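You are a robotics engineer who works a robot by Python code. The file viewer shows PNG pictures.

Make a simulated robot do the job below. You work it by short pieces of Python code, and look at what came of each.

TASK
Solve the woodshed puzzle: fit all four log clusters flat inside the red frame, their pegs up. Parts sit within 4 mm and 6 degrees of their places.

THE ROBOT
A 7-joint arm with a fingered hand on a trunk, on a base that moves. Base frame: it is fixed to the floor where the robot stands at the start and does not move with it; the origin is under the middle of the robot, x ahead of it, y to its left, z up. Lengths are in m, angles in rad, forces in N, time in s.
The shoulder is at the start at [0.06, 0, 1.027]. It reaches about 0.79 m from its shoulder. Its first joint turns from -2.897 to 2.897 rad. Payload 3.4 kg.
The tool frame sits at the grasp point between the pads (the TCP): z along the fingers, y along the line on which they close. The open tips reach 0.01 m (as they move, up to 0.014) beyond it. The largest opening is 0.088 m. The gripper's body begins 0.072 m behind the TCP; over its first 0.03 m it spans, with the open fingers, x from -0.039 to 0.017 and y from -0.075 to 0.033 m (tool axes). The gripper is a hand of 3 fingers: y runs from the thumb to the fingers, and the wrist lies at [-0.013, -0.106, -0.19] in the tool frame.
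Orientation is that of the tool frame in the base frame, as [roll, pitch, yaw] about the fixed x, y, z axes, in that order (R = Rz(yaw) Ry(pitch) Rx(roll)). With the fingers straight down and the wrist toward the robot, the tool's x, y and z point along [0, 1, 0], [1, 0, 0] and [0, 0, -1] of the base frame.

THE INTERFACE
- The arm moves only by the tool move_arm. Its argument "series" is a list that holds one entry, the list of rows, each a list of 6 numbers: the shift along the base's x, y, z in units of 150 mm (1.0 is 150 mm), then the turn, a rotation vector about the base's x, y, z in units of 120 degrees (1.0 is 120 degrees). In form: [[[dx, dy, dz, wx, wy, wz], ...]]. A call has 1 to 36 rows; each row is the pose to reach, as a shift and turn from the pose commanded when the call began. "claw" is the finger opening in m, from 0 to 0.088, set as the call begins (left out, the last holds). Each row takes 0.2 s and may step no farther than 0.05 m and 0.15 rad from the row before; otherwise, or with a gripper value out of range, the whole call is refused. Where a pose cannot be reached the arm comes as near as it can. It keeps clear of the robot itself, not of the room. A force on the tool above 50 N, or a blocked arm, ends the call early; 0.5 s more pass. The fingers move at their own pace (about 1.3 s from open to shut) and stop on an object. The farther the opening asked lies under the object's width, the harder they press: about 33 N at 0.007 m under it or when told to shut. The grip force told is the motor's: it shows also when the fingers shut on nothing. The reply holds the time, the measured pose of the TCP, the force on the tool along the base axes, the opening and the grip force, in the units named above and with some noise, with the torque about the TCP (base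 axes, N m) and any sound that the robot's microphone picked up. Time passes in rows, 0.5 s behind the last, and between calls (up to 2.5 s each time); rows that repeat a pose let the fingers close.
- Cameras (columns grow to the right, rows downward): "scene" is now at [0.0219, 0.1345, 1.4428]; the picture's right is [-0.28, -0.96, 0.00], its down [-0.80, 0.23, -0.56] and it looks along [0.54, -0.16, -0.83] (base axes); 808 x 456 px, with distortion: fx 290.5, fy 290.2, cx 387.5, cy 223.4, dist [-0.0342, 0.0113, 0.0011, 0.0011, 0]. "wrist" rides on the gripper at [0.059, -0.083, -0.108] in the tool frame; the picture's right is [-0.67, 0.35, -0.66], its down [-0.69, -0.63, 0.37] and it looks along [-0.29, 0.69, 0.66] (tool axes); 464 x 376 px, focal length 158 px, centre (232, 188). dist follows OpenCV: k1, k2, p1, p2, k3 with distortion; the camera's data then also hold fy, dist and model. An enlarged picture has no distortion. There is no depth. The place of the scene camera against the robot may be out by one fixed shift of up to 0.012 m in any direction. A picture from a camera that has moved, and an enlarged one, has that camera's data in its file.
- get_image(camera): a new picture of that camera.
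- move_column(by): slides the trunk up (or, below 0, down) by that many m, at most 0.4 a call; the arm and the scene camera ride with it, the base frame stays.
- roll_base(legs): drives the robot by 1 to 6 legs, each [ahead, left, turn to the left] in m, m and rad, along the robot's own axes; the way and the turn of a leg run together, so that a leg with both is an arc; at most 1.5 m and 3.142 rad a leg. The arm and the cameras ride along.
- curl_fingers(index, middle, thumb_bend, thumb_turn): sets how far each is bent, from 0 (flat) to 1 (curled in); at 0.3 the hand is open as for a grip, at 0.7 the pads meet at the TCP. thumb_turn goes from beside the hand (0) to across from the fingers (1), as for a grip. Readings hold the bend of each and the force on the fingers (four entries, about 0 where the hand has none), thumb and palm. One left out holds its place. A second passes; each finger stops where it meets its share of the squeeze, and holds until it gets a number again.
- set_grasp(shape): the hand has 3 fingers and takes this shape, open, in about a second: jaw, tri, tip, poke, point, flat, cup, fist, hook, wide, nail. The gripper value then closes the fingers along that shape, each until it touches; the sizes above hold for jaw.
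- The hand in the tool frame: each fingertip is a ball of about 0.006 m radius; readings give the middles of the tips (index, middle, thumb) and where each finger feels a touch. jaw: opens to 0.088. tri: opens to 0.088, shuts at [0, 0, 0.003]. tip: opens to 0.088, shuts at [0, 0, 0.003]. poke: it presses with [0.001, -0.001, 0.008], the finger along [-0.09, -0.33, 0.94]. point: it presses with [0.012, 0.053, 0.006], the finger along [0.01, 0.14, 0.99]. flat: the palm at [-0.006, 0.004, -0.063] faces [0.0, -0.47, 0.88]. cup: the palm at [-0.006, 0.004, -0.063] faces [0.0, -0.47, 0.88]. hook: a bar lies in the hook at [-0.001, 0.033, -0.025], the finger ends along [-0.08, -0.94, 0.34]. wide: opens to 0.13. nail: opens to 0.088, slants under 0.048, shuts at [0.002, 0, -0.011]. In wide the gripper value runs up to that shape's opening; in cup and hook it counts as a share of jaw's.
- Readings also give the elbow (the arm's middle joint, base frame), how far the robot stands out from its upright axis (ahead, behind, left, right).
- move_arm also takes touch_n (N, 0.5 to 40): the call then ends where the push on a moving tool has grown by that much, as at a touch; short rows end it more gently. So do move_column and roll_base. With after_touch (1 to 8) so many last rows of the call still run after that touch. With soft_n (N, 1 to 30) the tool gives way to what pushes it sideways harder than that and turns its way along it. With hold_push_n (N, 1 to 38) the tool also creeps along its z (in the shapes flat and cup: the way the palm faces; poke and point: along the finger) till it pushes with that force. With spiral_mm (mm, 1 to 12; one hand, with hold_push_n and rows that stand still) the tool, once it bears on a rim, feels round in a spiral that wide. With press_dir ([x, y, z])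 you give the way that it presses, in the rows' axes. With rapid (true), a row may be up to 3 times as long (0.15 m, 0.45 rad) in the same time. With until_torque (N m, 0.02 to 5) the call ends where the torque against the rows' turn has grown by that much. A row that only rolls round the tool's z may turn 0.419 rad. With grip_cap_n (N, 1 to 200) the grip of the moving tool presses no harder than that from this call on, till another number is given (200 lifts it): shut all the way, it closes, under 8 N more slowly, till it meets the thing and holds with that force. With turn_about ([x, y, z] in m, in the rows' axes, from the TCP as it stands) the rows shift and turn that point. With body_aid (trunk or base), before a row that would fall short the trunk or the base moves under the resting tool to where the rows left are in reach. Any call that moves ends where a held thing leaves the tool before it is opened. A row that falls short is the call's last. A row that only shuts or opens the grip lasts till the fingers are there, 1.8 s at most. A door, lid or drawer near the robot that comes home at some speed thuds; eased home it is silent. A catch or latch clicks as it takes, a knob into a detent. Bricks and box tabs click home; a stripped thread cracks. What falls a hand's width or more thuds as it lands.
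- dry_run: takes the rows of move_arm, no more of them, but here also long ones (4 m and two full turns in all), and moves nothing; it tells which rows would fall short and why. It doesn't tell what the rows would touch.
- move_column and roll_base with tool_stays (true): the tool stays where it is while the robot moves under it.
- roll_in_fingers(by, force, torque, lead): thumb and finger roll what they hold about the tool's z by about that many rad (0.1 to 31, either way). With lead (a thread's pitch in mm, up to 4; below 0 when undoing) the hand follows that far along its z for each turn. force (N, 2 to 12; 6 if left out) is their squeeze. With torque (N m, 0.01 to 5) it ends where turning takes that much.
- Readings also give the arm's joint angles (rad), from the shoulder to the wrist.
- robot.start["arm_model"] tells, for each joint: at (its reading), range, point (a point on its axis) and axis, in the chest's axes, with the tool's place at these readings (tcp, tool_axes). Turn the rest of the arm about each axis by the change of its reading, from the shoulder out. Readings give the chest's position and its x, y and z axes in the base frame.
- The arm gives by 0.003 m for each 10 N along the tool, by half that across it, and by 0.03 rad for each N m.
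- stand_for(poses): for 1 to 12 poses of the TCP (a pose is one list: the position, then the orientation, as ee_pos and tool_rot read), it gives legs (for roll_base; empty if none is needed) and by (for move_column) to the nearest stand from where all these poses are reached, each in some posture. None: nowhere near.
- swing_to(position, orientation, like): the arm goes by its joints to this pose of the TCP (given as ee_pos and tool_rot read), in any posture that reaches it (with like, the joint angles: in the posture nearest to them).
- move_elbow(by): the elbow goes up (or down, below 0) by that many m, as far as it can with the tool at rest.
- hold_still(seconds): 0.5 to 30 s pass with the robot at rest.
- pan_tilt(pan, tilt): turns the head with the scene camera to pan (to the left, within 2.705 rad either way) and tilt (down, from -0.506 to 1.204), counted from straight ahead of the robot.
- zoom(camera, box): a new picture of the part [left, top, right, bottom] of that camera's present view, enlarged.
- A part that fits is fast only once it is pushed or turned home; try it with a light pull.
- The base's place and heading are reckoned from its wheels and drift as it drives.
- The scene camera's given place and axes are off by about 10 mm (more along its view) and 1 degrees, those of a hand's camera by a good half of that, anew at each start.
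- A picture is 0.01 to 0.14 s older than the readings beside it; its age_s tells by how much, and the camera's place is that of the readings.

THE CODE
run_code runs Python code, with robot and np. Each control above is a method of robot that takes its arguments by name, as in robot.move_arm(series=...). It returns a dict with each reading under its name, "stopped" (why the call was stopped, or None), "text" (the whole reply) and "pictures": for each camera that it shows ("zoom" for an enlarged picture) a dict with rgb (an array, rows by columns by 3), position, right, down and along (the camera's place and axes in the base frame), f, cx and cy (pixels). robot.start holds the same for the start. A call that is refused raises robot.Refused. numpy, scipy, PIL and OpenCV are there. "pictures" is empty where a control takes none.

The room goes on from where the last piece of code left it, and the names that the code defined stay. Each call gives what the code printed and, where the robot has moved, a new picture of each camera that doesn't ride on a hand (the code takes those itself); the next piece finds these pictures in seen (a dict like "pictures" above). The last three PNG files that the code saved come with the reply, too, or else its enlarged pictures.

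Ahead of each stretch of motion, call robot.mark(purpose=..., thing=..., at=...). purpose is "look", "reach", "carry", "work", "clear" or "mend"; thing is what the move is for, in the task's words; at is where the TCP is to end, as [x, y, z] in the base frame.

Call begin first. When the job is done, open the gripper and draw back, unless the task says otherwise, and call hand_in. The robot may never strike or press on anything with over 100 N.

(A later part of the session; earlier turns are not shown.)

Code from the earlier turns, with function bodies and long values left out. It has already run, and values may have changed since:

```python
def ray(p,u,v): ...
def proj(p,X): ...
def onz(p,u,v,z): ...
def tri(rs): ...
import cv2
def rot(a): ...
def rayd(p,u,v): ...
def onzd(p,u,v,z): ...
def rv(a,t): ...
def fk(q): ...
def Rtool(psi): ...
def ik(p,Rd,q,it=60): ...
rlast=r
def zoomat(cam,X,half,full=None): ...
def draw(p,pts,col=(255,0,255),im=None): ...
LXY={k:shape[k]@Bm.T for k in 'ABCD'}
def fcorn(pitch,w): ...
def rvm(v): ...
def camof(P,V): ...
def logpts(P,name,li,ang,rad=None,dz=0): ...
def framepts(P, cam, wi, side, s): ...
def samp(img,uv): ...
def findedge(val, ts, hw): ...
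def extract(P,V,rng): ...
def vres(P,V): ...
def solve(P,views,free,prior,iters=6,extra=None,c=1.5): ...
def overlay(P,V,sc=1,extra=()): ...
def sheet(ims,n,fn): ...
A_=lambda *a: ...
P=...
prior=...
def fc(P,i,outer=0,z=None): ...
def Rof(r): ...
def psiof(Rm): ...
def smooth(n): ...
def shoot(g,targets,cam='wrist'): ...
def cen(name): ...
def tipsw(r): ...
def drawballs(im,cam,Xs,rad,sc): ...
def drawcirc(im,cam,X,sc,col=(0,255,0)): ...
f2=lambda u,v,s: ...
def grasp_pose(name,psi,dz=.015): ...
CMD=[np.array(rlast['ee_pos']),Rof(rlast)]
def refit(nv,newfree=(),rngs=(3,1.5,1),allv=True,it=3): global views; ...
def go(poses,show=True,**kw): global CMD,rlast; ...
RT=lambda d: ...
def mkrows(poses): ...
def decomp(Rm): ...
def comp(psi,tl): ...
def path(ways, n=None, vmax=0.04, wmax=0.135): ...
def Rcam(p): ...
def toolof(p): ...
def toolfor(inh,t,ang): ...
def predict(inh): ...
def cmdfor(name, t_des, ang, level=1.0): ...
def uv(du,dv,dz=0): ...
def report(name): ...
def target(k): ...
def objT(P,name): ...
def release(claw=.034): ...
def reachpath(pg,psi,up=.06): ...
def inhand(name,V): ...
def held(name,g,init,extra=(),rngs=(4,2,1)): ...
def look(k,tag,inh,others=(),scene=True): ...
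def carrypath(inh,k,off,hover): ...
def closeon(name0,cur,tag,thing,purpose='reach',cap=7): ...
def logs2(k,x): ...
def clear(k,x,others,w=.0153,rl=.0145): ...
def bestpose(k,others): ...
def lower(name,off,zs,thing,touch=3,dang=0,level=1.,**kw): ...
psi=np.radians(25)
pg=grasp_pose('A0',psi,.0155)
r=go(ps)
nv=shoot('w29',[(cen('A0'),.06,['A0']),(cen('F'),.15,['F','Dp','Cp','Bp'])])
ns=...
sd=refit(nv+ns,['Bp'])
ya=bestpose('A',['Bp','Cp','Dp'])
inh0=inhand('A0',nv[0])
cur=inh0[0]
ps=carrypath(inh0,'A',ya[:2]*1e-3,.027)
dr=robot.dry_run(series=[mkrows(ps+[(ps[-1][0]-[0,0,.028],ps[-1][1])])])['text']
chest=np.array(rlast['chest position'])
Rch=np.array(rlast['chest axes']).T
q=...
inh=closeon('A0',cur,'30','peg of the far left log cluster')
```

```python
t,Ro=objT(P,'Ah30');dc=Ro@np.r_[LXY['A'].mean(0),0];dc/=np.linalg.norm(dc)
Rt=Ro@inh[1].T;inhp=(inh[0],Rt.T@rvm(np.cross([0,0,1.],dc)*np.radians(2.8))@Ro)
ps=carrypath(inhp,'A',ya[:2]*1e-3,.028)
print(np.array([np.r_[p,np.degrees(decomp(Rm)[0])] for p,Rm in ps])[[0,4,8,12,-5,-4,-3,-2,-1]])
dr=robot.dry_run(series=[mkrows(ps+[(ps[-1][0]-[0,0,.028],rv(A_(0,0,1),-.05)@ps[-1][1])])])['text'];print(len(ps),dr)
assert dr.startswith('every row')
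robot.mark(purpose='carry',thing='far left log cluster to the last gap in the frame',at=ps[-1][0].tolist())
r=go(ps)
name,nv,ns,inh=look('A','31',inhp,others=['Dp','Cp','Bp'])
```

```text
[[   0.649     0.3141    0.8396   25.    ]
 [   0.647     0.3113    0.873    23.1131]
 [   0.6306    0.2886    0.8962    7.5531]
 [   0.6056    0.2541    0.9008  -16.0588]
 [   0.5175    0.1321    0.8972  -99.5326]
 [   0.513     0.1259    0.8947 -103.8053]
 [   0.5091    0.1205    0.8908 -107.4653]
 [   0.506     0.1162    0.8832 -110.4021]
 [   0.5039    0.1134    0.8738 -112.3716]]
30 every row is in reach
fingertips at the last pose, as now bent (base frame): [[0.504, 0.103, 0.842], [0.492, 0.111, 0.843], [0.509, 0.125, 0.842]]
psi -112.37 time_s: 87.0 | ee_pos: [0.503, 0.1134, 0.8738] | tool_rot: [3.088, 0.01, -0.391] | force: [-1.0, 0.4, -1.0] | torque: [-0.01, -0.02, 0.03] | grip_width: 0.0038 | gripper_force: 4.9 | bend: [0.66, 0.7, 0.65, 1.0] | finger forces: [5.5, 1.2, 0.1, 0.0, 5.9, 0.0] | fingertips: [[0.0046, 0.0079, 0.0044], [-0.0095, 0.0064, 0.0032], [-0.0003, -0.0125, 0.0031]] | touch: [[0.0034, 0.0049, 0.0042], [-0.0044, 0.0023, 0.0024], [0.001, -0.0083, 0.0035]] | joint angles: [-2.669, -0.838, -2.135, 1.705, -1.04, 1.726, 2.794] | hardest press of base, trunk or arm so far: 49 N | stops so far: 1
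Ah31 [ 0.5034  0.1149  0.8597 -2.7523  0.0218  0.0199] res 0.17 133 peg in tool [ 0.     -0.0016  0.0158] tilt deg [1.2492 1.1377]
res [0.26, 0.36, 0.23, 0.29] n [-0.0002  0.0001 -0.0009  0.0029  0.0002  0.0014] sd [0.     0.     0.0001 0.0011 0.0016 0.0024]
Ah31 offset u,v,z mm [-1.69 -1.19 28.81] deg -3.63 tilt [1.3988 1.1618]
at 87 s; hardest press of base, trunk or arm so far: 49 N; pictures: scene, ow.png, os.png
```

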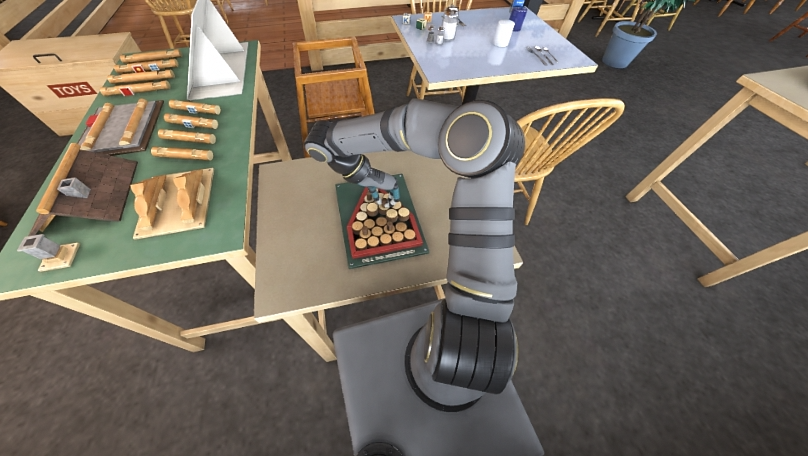

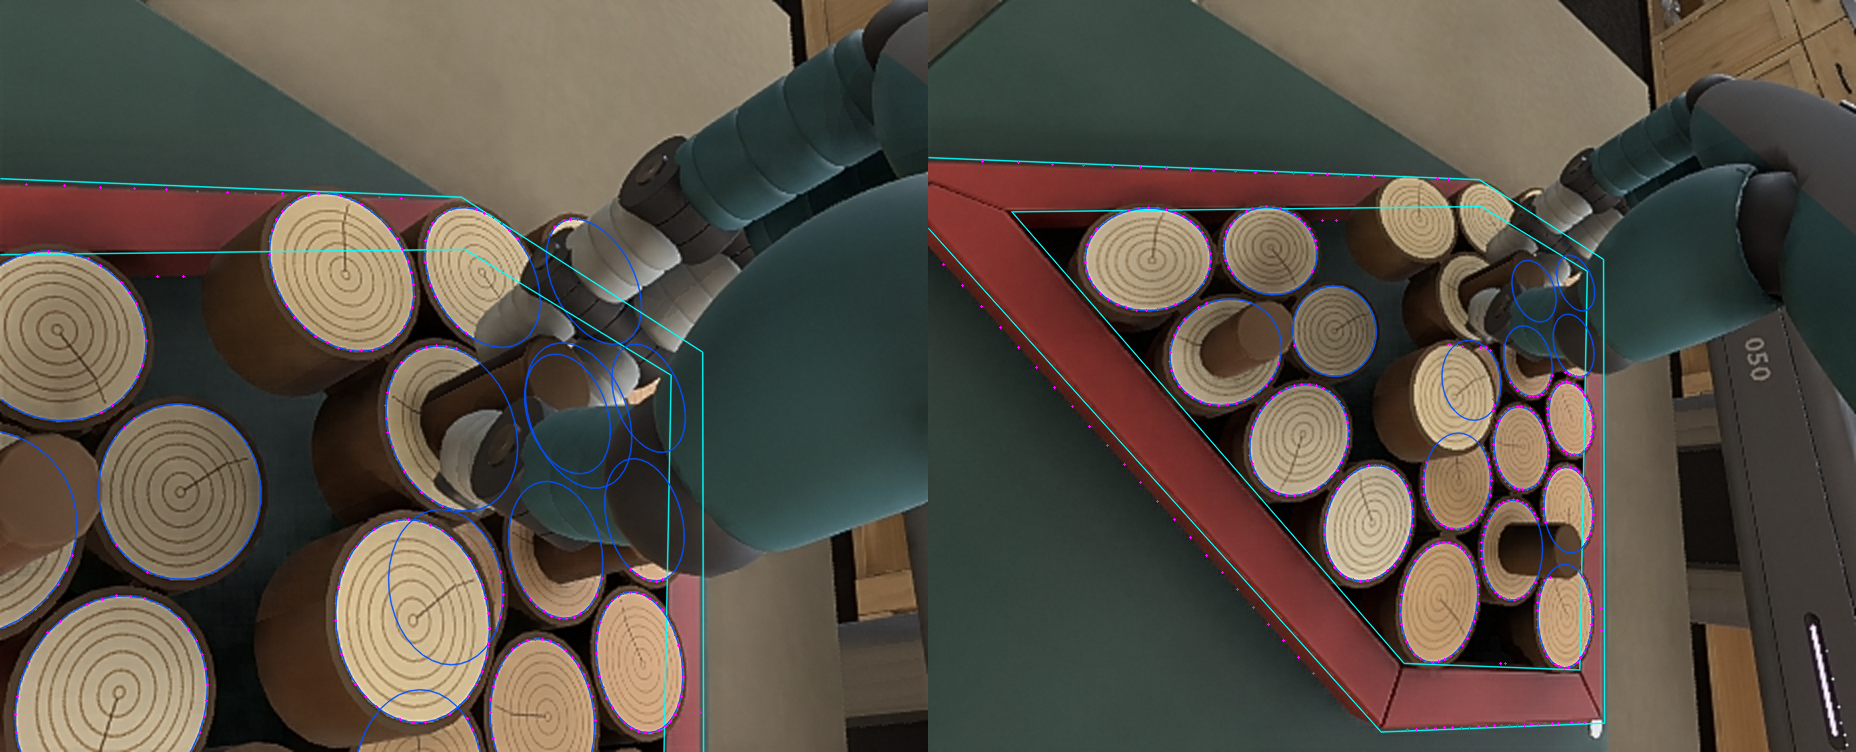

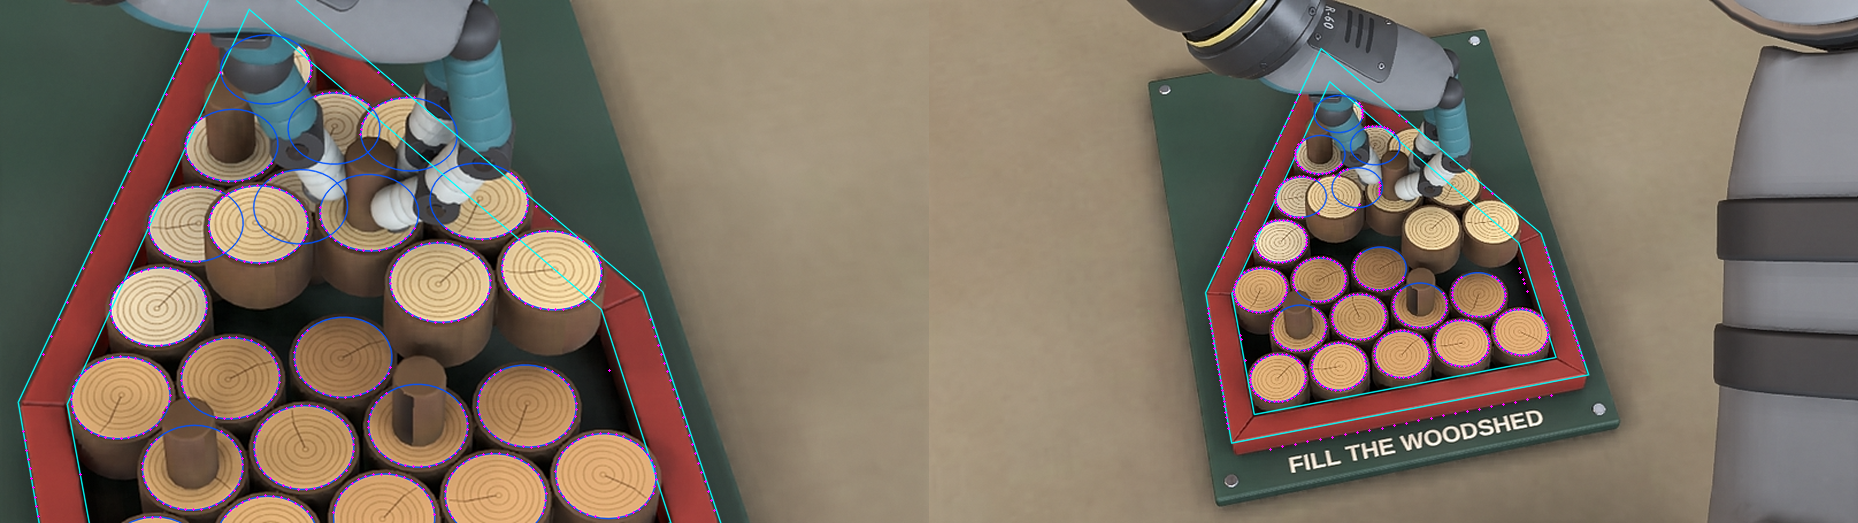

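```python
OT=['Dp','Cp','Bp']
r=lower(name,(ya[0]*1e-3,ya[1]*1e-3,.0222),(.004,.0015,0),'far left log cluster centred over the last gap',touch=None,dang=ya[2])
name,nv,ns,inh=look('A','32',inh,others=OT)
print(np.sort(clear('A',P[name][[0,1,3]],OT)*1e3).round(2))
```

```text
psi -108.58 time_s: 87.9 | ee_pos: [0.5029, 0.1113, 0.8669] | tool_rot: [3.07, -0.019, -0.323] | force: [-0.5, 0.3, -0.5] | torque: [0.01, 0.01, 0.02] | grip_width: 0.0037 | gripper_force: 4.6 | bend: [0.66, 0.7, 0.65, 1.0] | finger forces: [4.9, 1.7, 0.0, 0.1, 5.5, 0.0] | fingertips: [[0.0046, 0.0079, 0.0044], [-0.0095, 0.0064, 0.0032], [-0.0003, -0.0125, 0.0031]] | touch: [[0.0032, 0.0039, 0.0037], [-0.0068, 0.0023, 0.0028], [0.0, -0.009, 0.0026]] | joint angles: [-2.674, -0.829, -2.142, 1.756, -1.094, 1.691, 2.796] | hardest press of base, trunk or arm so far: 49 N | stops so far: 1
Ah32 [ 0.5046  0.1127  0.8519 -2.648  -0.0071  0.0029] res 0.19 139 peg in tool [-0.0003 -0.0017  0.0157] tilt deg [-0.4077  0.1661]
res [0.29, 0.34, 0.26, 0.34] n [-0.0009  0.0003  0.      0.0036  0.0009 -0.0003] sd [0.     0.     0.0001 0.0011 0.0016 0.0023]
Ah32 offset u,v,z mm [ 0.32 -0.59 21.83] deg 2.26 tilt [-0.2595  0.2006]
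[-0.94 -0.51  0.02  0.25  0.67  0.78  0.8   1.1   1.43  1.47  1.77  1.83  2.02  2.54  2.8   2.86  3.65]
at 88 s; hardest press of base, trunk or arm so far: 49 N; pictures: scene, ow.png, os.png
```

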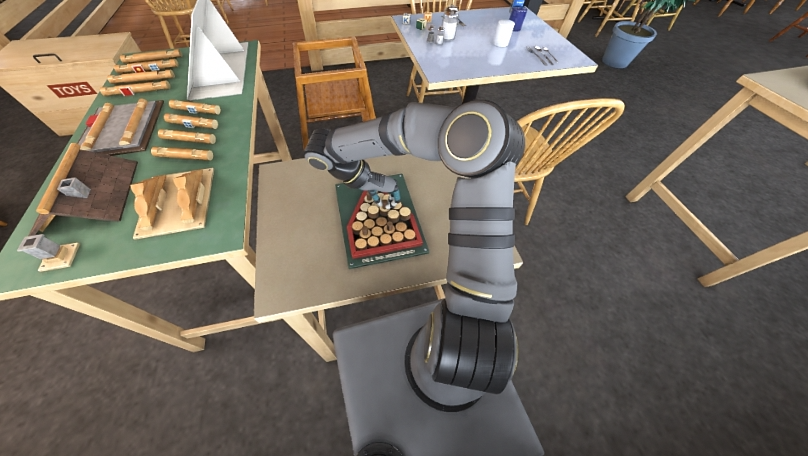

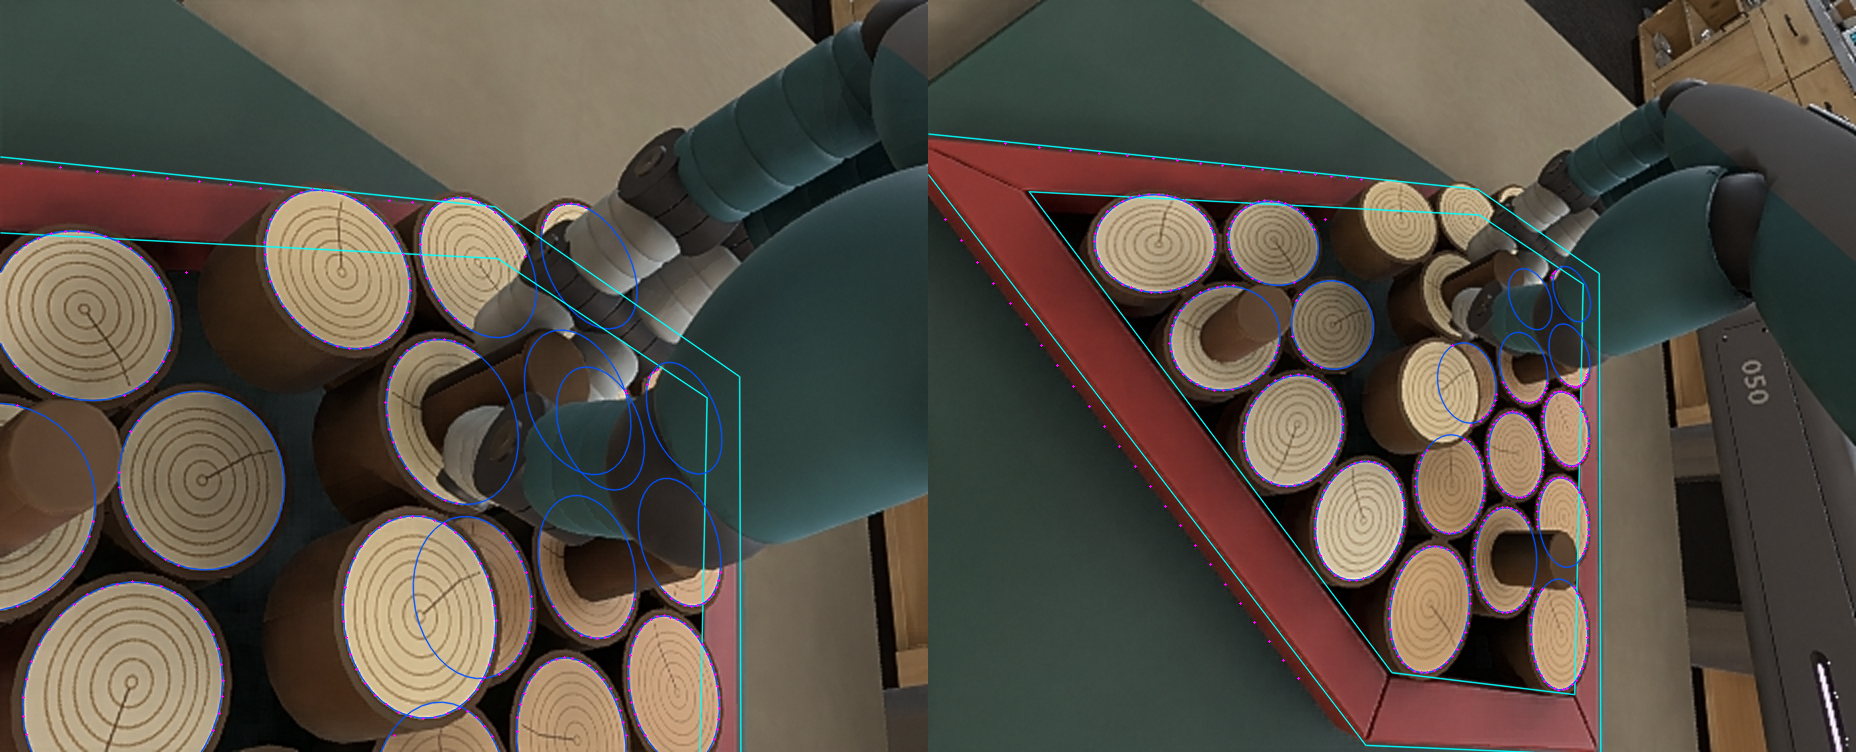

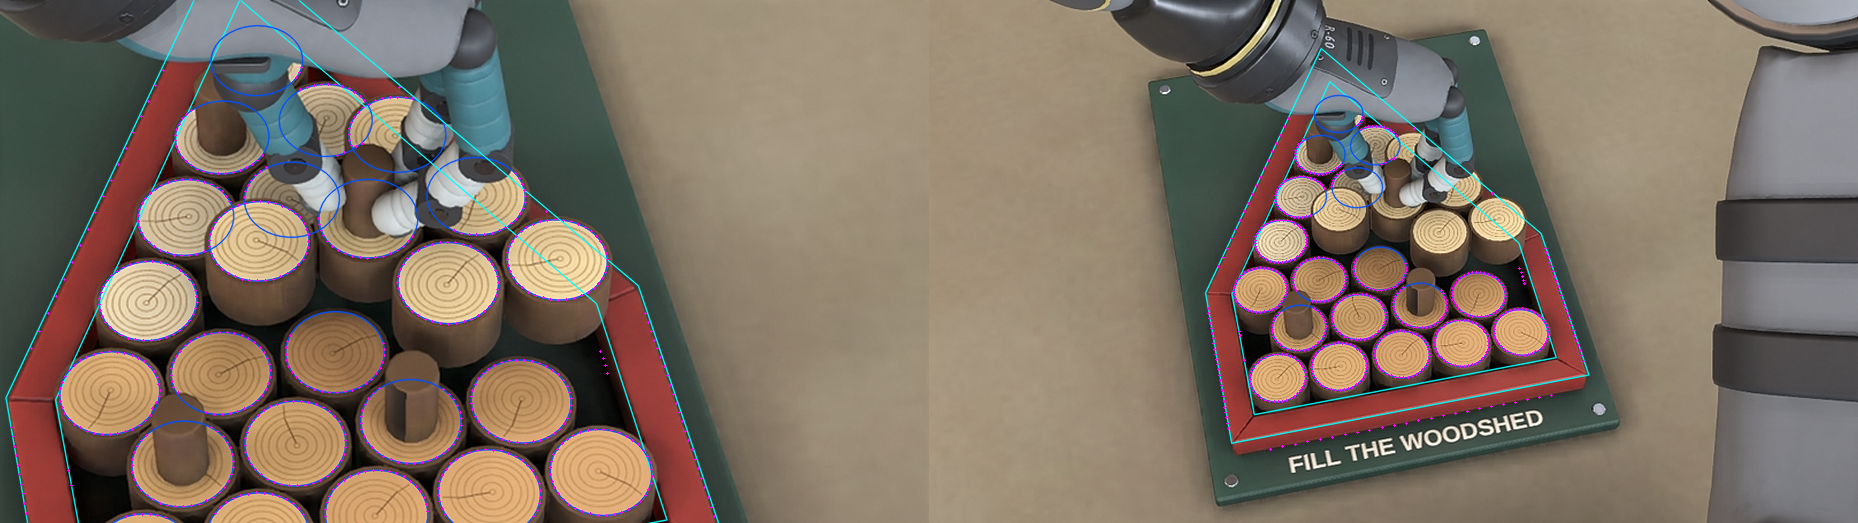

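```python
r=lower(name,(ya[0]*1e-3,ya[1]*1e-3,.016),(.0058,.005,.0025,0),'far left log cluster into the last gap',touch=2,dang=ya[2],level=.5)
name,nv,ns,inh=look('A','33',inh,others=OT)
print(np.sort(clear('A',P[name][[0,1,3]],OT)*1e3).round(2))
```

```text
psi -110.69 time_s: 89.3 | ee_pos: [0.5044, 0.1127, 0.8617] | tool_rot: [3.079, -0.019, -0.36] | force: [-0.4, -0.2, 0.6] | torque: [0.0, -0.01, -0.01] | grip_width: 0.0038 | gripper_force: 4.7 | bend: [0.67, 0.7, 0.65, 1.0] | finger forces: [5.0, 1.6, 0.1, 0.0, 5.7, 0.0] | fingertips: [[0.0046, 0.0079, 0.0044], [-0.0095, 0.0064, 0.0032], [-0.0003, -0.0125, 0.0031]] | touch: [[0.003, 0.0041, 0.0036], [-0.0059, 0.0028, 0.0025], [-0.0003, -0.0089, 0.003]] | joint angles: [-2.681, -0.85, -2.152, 1.737, -1.084, 1.691, 2.822] | hardest press of base, trunk or arm so far: 49 N | stops so far: 1
Ah33 [ 0.5041  0.1144  0.8472 -2.6748 -0.0049 -0.0003] res 0.2 139 peg in tool [-0.0003 -0.0016  0.0157] tilt deg [-0.2835 -0.0159]
res [0.32, 0.45, 0.29, 0.37] n [ 0.0004 -0.0004 -0.0011  0.0027  0.0004 -0.0012] sd [0.     0.     0.0001 0.0011 0.0016 0.0024]
Ah33 offset u,v,z mm [-0.63  0.09 16.02] deg 0.66 tilt [-0.1763  0.0624]
[0.1  0.58 0.79 0.92 0.96 1.12 1.13 1.14 1.23 1.47 1.48 1.48 1.54 1.83 1.84 1.92 2.13]
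at 89 s; hardest press of base, trunk or arm so far: 49 N; pictures: scene, ow.png, os.png
```

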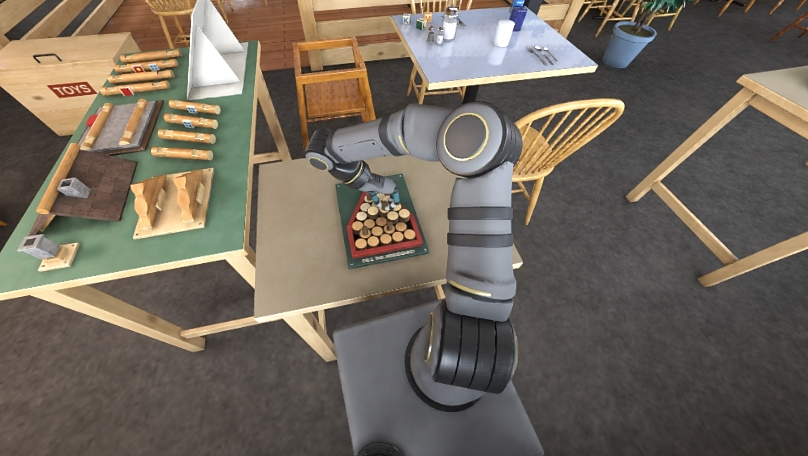

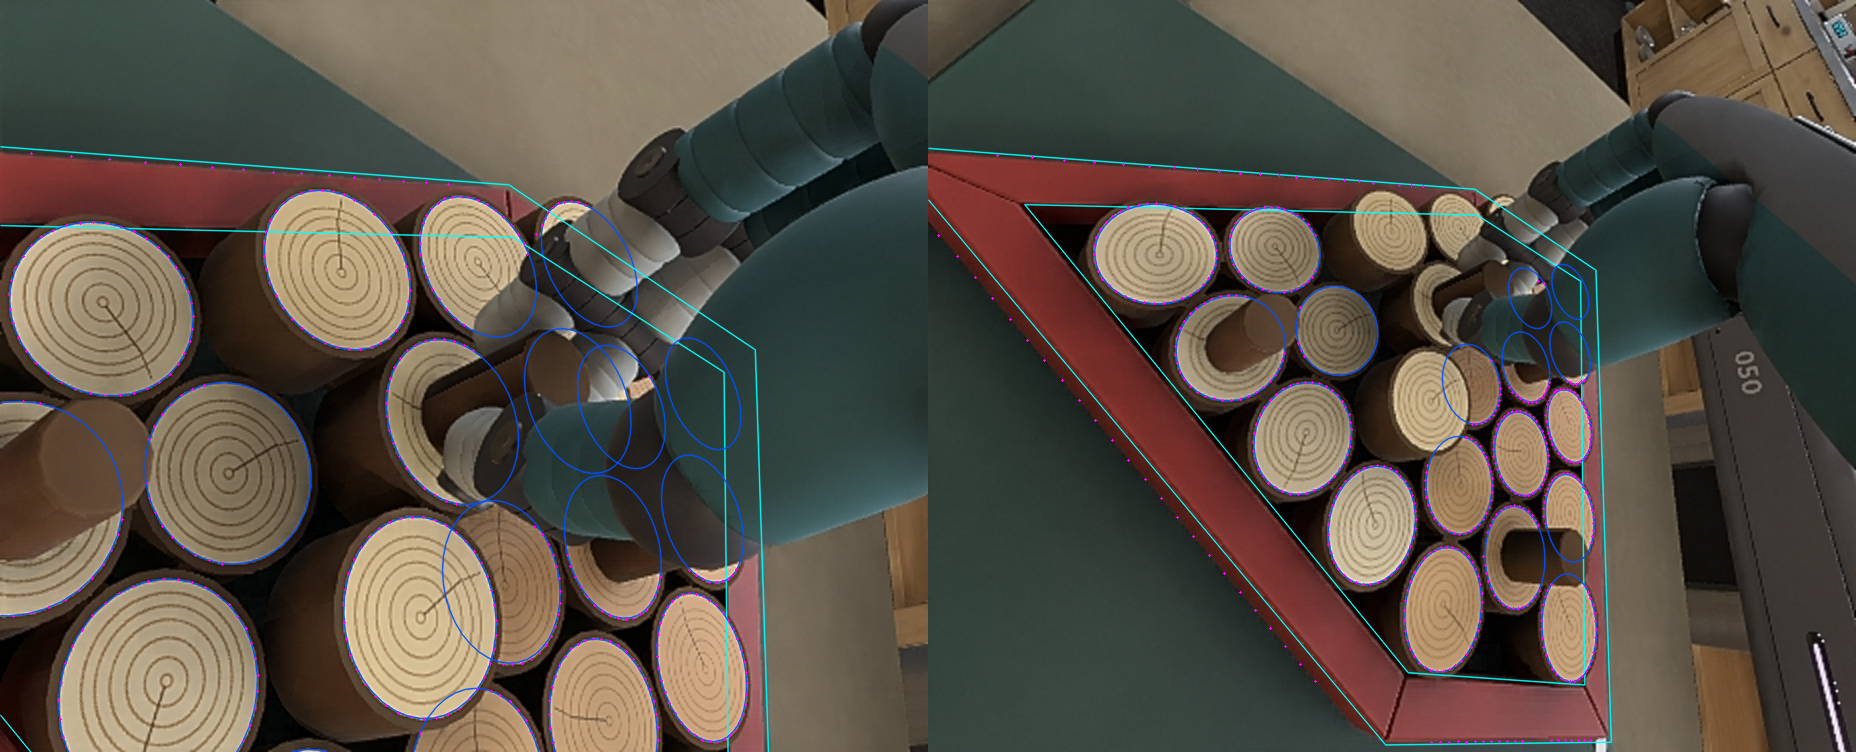

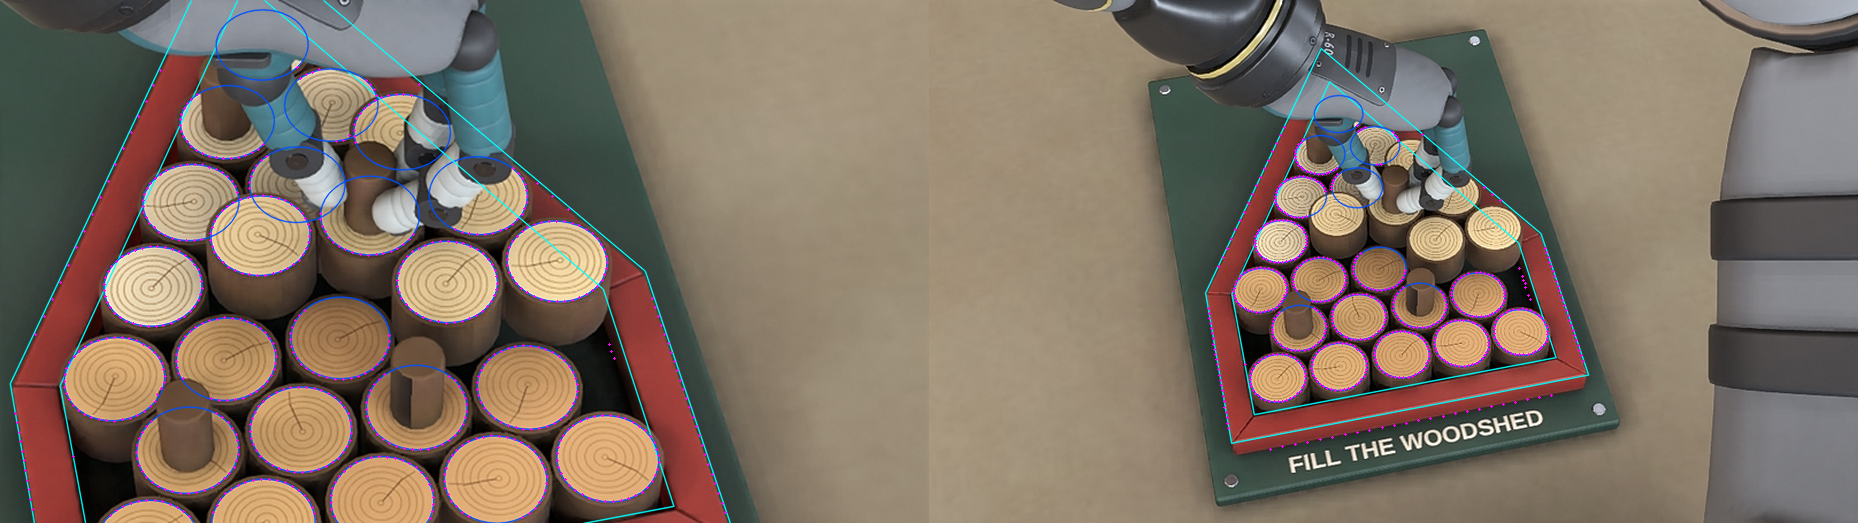

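```python
r=lower(name,(-.0004,-.0003,-.0006),(.0145,.012,.009,.006,.003,0),'far left log cluster down on the floor of the frame',touch=2.5,dang=.3,level=0)
name,nv,ns,inh=look('A','34',inh,others=OT)
print(np.sort(clear('A',P[name][[0,1,3]],OT)*1e3).round(2))
```

```text
psi -110.69 time_s: 91.0 | ee_pos: [0.5049, 0.1143, 0.8444] | tool_rot: [3.079, -0.019, -0.36] | force: [-0.6, 0.6, 0.6] | torque: [0.02, 0.02, 0.0] | grip_width: 0.0038 | gripper_force: 4.7 | bend: [0.67, 0.7, 0.65, 1.0] | finger forces: [5.3, 1.3, 0.0, 0.0, 5.6, 0.0] | fingertips: [[0.0046, 0.0079, 0.0044], [-0.0095, 0.0064, 0.0032], [-0.0003, -0.0125, 0.0031]] | touch: [[0.0029, 0.0046, 0.0033], [-0.0049, 0.0018, 0.0025], [0.0009, -0.0089, 0.003]] | joint angles: [-2.693, -0.883, -2.173, 1.742, -1.107, 1.669, 2.845] | hardest press of base, trunk or arm so far: 49 N | stops so far: 1
Ah34 [ 0.5051  0.1135  0.8301 -2.7014 -0.0015 -0.0013] res 0.22 134 peg in tool [-0.0001 -0.0017  0.0158] tilt deg [-0.0868 -0.0757]
res [0.36, 0.48, 0.41, 0.45] n [-0.0006  0.0001 -0.0001  0.0019  0.0013  0.0006] sd [0.     0.     0.0001 0.0012 0.0017 0.0025]
Ah34 offset u,v,z mm [-0.18  0.1  -0.1 ] deg -0.79 tilt [0.0637 0.0001]
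[-0.11  0.45  0.7   0.81  1.02  1.12  1.15  1.34  1.39  1.4   1.53  1.69  1.69  1.92  1.98  2.26  2.37]
at 91 s; hardest press of base, trunk or arm so far: 49 N; pictures: scene, ow.png, os.png
```

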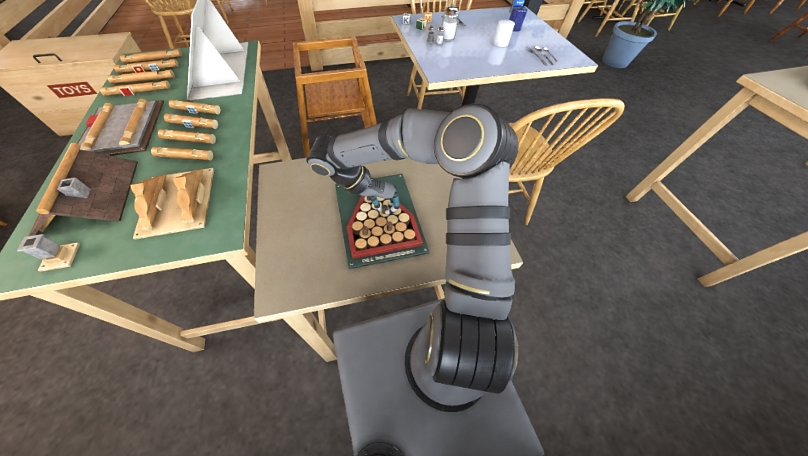

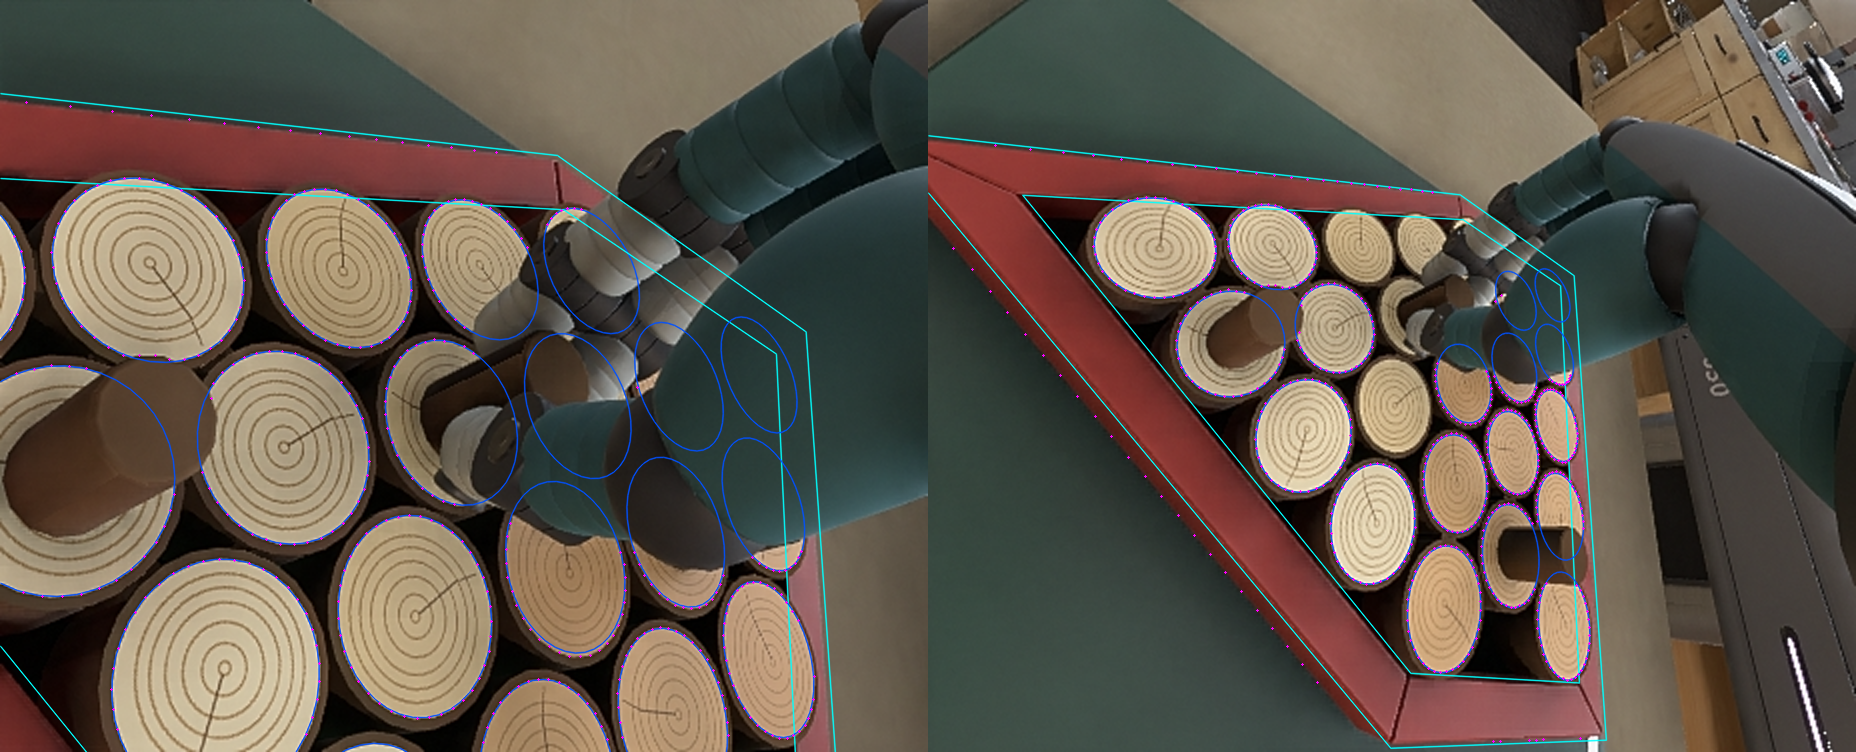

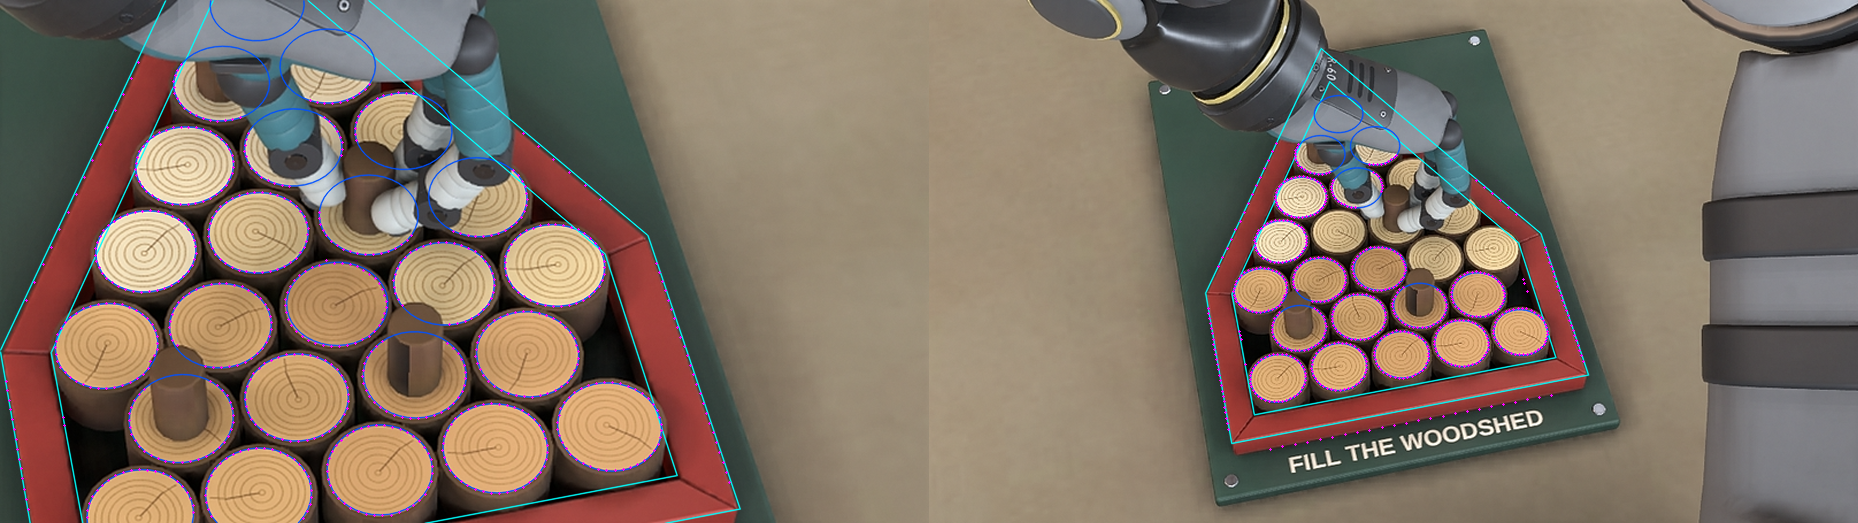

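```python
P['Ap']=P[name][[0,1,3]].copy()
a0,t0=decomp(CMD[1]);pe=CMD[0]+[-.02,-.03,.15]
first=[(CMD[0]+[0,0,z],CMD[1].copy()) for z in(.006,.02)]
keep=CMD[0];CMD[0]=first[-1][0]
ps=first+path([(CMD[0]+[0,0,.06],a0+.15,t0*.5),(pe,a0+.4)]);CMD[0]=keep
dr=robot.dry_run(series=[mkrows(ps)])['text'];print(len(ps),dr)
assert dr.startswith('every row')
robot.mark(purpose='clear',thing='far left log cluster and the finished puzzle',at=pe.tolist())
r=release()
r=go(ps,claw=.088)
ALL=['Ap','Bp','Cp','Dp']
for k in ALL:
    t,_=objT(P,k);P[k[0]+'f']=np.r_[t,P[k][2],0,0]
FN=[k+'f' for k in 'ABCD']
nv=shoot('w35',[(cen('F'),.12,['F']+FN)]+[(cen(k),.06,['F',k]) for k in FN])
ns=shoot('s35',[(cen('F'),.125,['F']+FN)]+[(cen(k),.06,['F',k]) for k in FN],cam='scene')
pr=dict(prior)
for g in('n_w35','n_s35'): pr[g]=(0,A_(.001,.001,.001,.003,.003,.003))
for rng in(3,1.5,1):
    for V in nv+ns: extract(P,V,rng)
    sd=solve(P,nv+ns,FN+['n_w35','n_s35'],pr,3)
for k in FN: report(k);print('   sd',sd[k])
sheet([cv2.resize(ns[0]['pic']['rgb'],None,fx=1.3,fy=1.3,interpolation=cv2.INTER_CUBIC),cv2.resize(nv[0]['pic']['rgb'],None,fx=1.6,fy=1.6,interpolation=cv2.INTER_CUBIC)],2,'final.png')
```

```text
7 every row is in reach
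fingertips at the last pose, as now bent (base frame): [[0.489, 0.074, 0.991], [0.475, 0.075, 0.992], [0.483, 0.094, 0.992]]
psi -110.69 time_s: 92.6 | ee_pos: [0.5048, 0.1143, 0.8444] | tool_rot: [3.079, -0.019, -0.36] | force: [0.7, -0.1, 0.2] | mean force: [-0.05, 0.05, 0.0] | torque: [0.01, 0.03, 0.0] | grip_width: 0.0305 | gripper_force: 0.1 | bend: [0.54, 0.55, 0.56, 1.0] | finger forces: [0.0, 0.1, 0.0, 0.0, 0.0, 0.1] | fingertips: [[0.0054, 0.0226, 0.0034], [-0.0088, 0.0217, 0.0036], [-0.0008, -0.0246, 0.003]] | joint angles: [-2.693, -0.883, -2.173, 1.742, -1.107, 1.669, 2.845] | hardest press of base, trunk or arm so far: 49 N | stops so far: 1
psi -88.05 time_s: 94.8 | ee_pos: [0.484, 0.0823, 0.9948] | tool_rot: [3.14, 0.0, 0.034] | force: [0.2, 0.1, 0.5] | torque: [-0.03, -0.01, 0.01] | grip_width: 0.0811 | gripper_force: 0.0 | bend: [0.3, 0.3, 0.34, 0.97] | finger forces: [0.0, 0.0, 0.1, 0.0, 0.0, 0.0] | fingertips: [[0.0046, 0.0501, 0.0016], [-0.0091, 0.0496, 0.0026], [0.0005, -0.0504, 0.0012]] | joint angles: [-2.098, -0.394, -1.669, 1.925, -0.965, 1.574, 2.208] | hardest press of base, trunk or arm so far: 49 N | stops so far: 1
Af offset u,v,z mm [-0.33 -0.07  0.5 ] deg -0.81 tilt [-0.0067 -0.0058]
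   sd [0.0001 0.     0.0001 0.0008 0.0018 0.0019]
Bf offset u,v,z mm [-0.68 -1.02  0.35] deg 0.02 tilt [-0.0227 -0.1116]
   sd [0.0001 0.     0.0001 0.0007 0.0022 0.0017]
Cf offset u,v,z mm [ 0.13 -0.76  0.44] deg 0.48 tilt [-0.012  -0.0576]
   sd [0.0001 0.     0.0001 0.0008 0.0018 0.0018]
Df offset u,v,z mm [-0.59  0.58  0.49] deg -0.12 tilt [-0.0224 -0.0459]
   sd [0.0001 0.     0.0001 0.0007 0.0022 0.0019]
at 96 s; hardest press of base, trunk or arm so far: 49 N; pictures: scene
```

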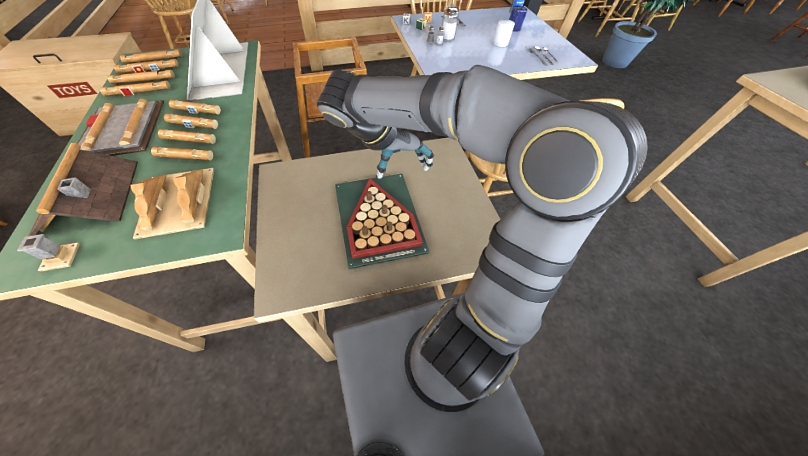

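View /workdir/runs/start0/final.png

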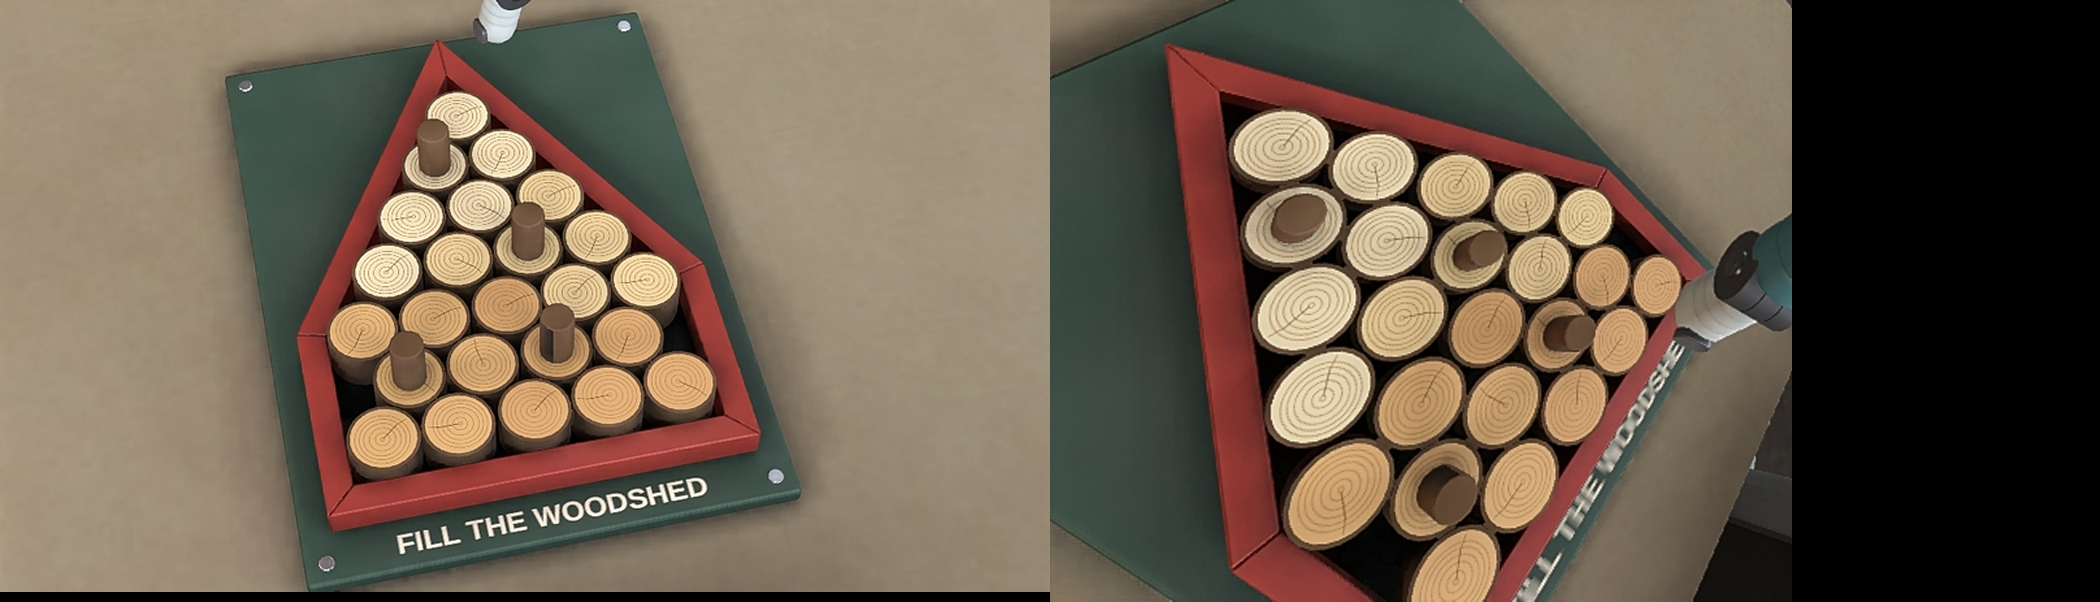

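Request:
hand_in()

```text
Handed in.
```

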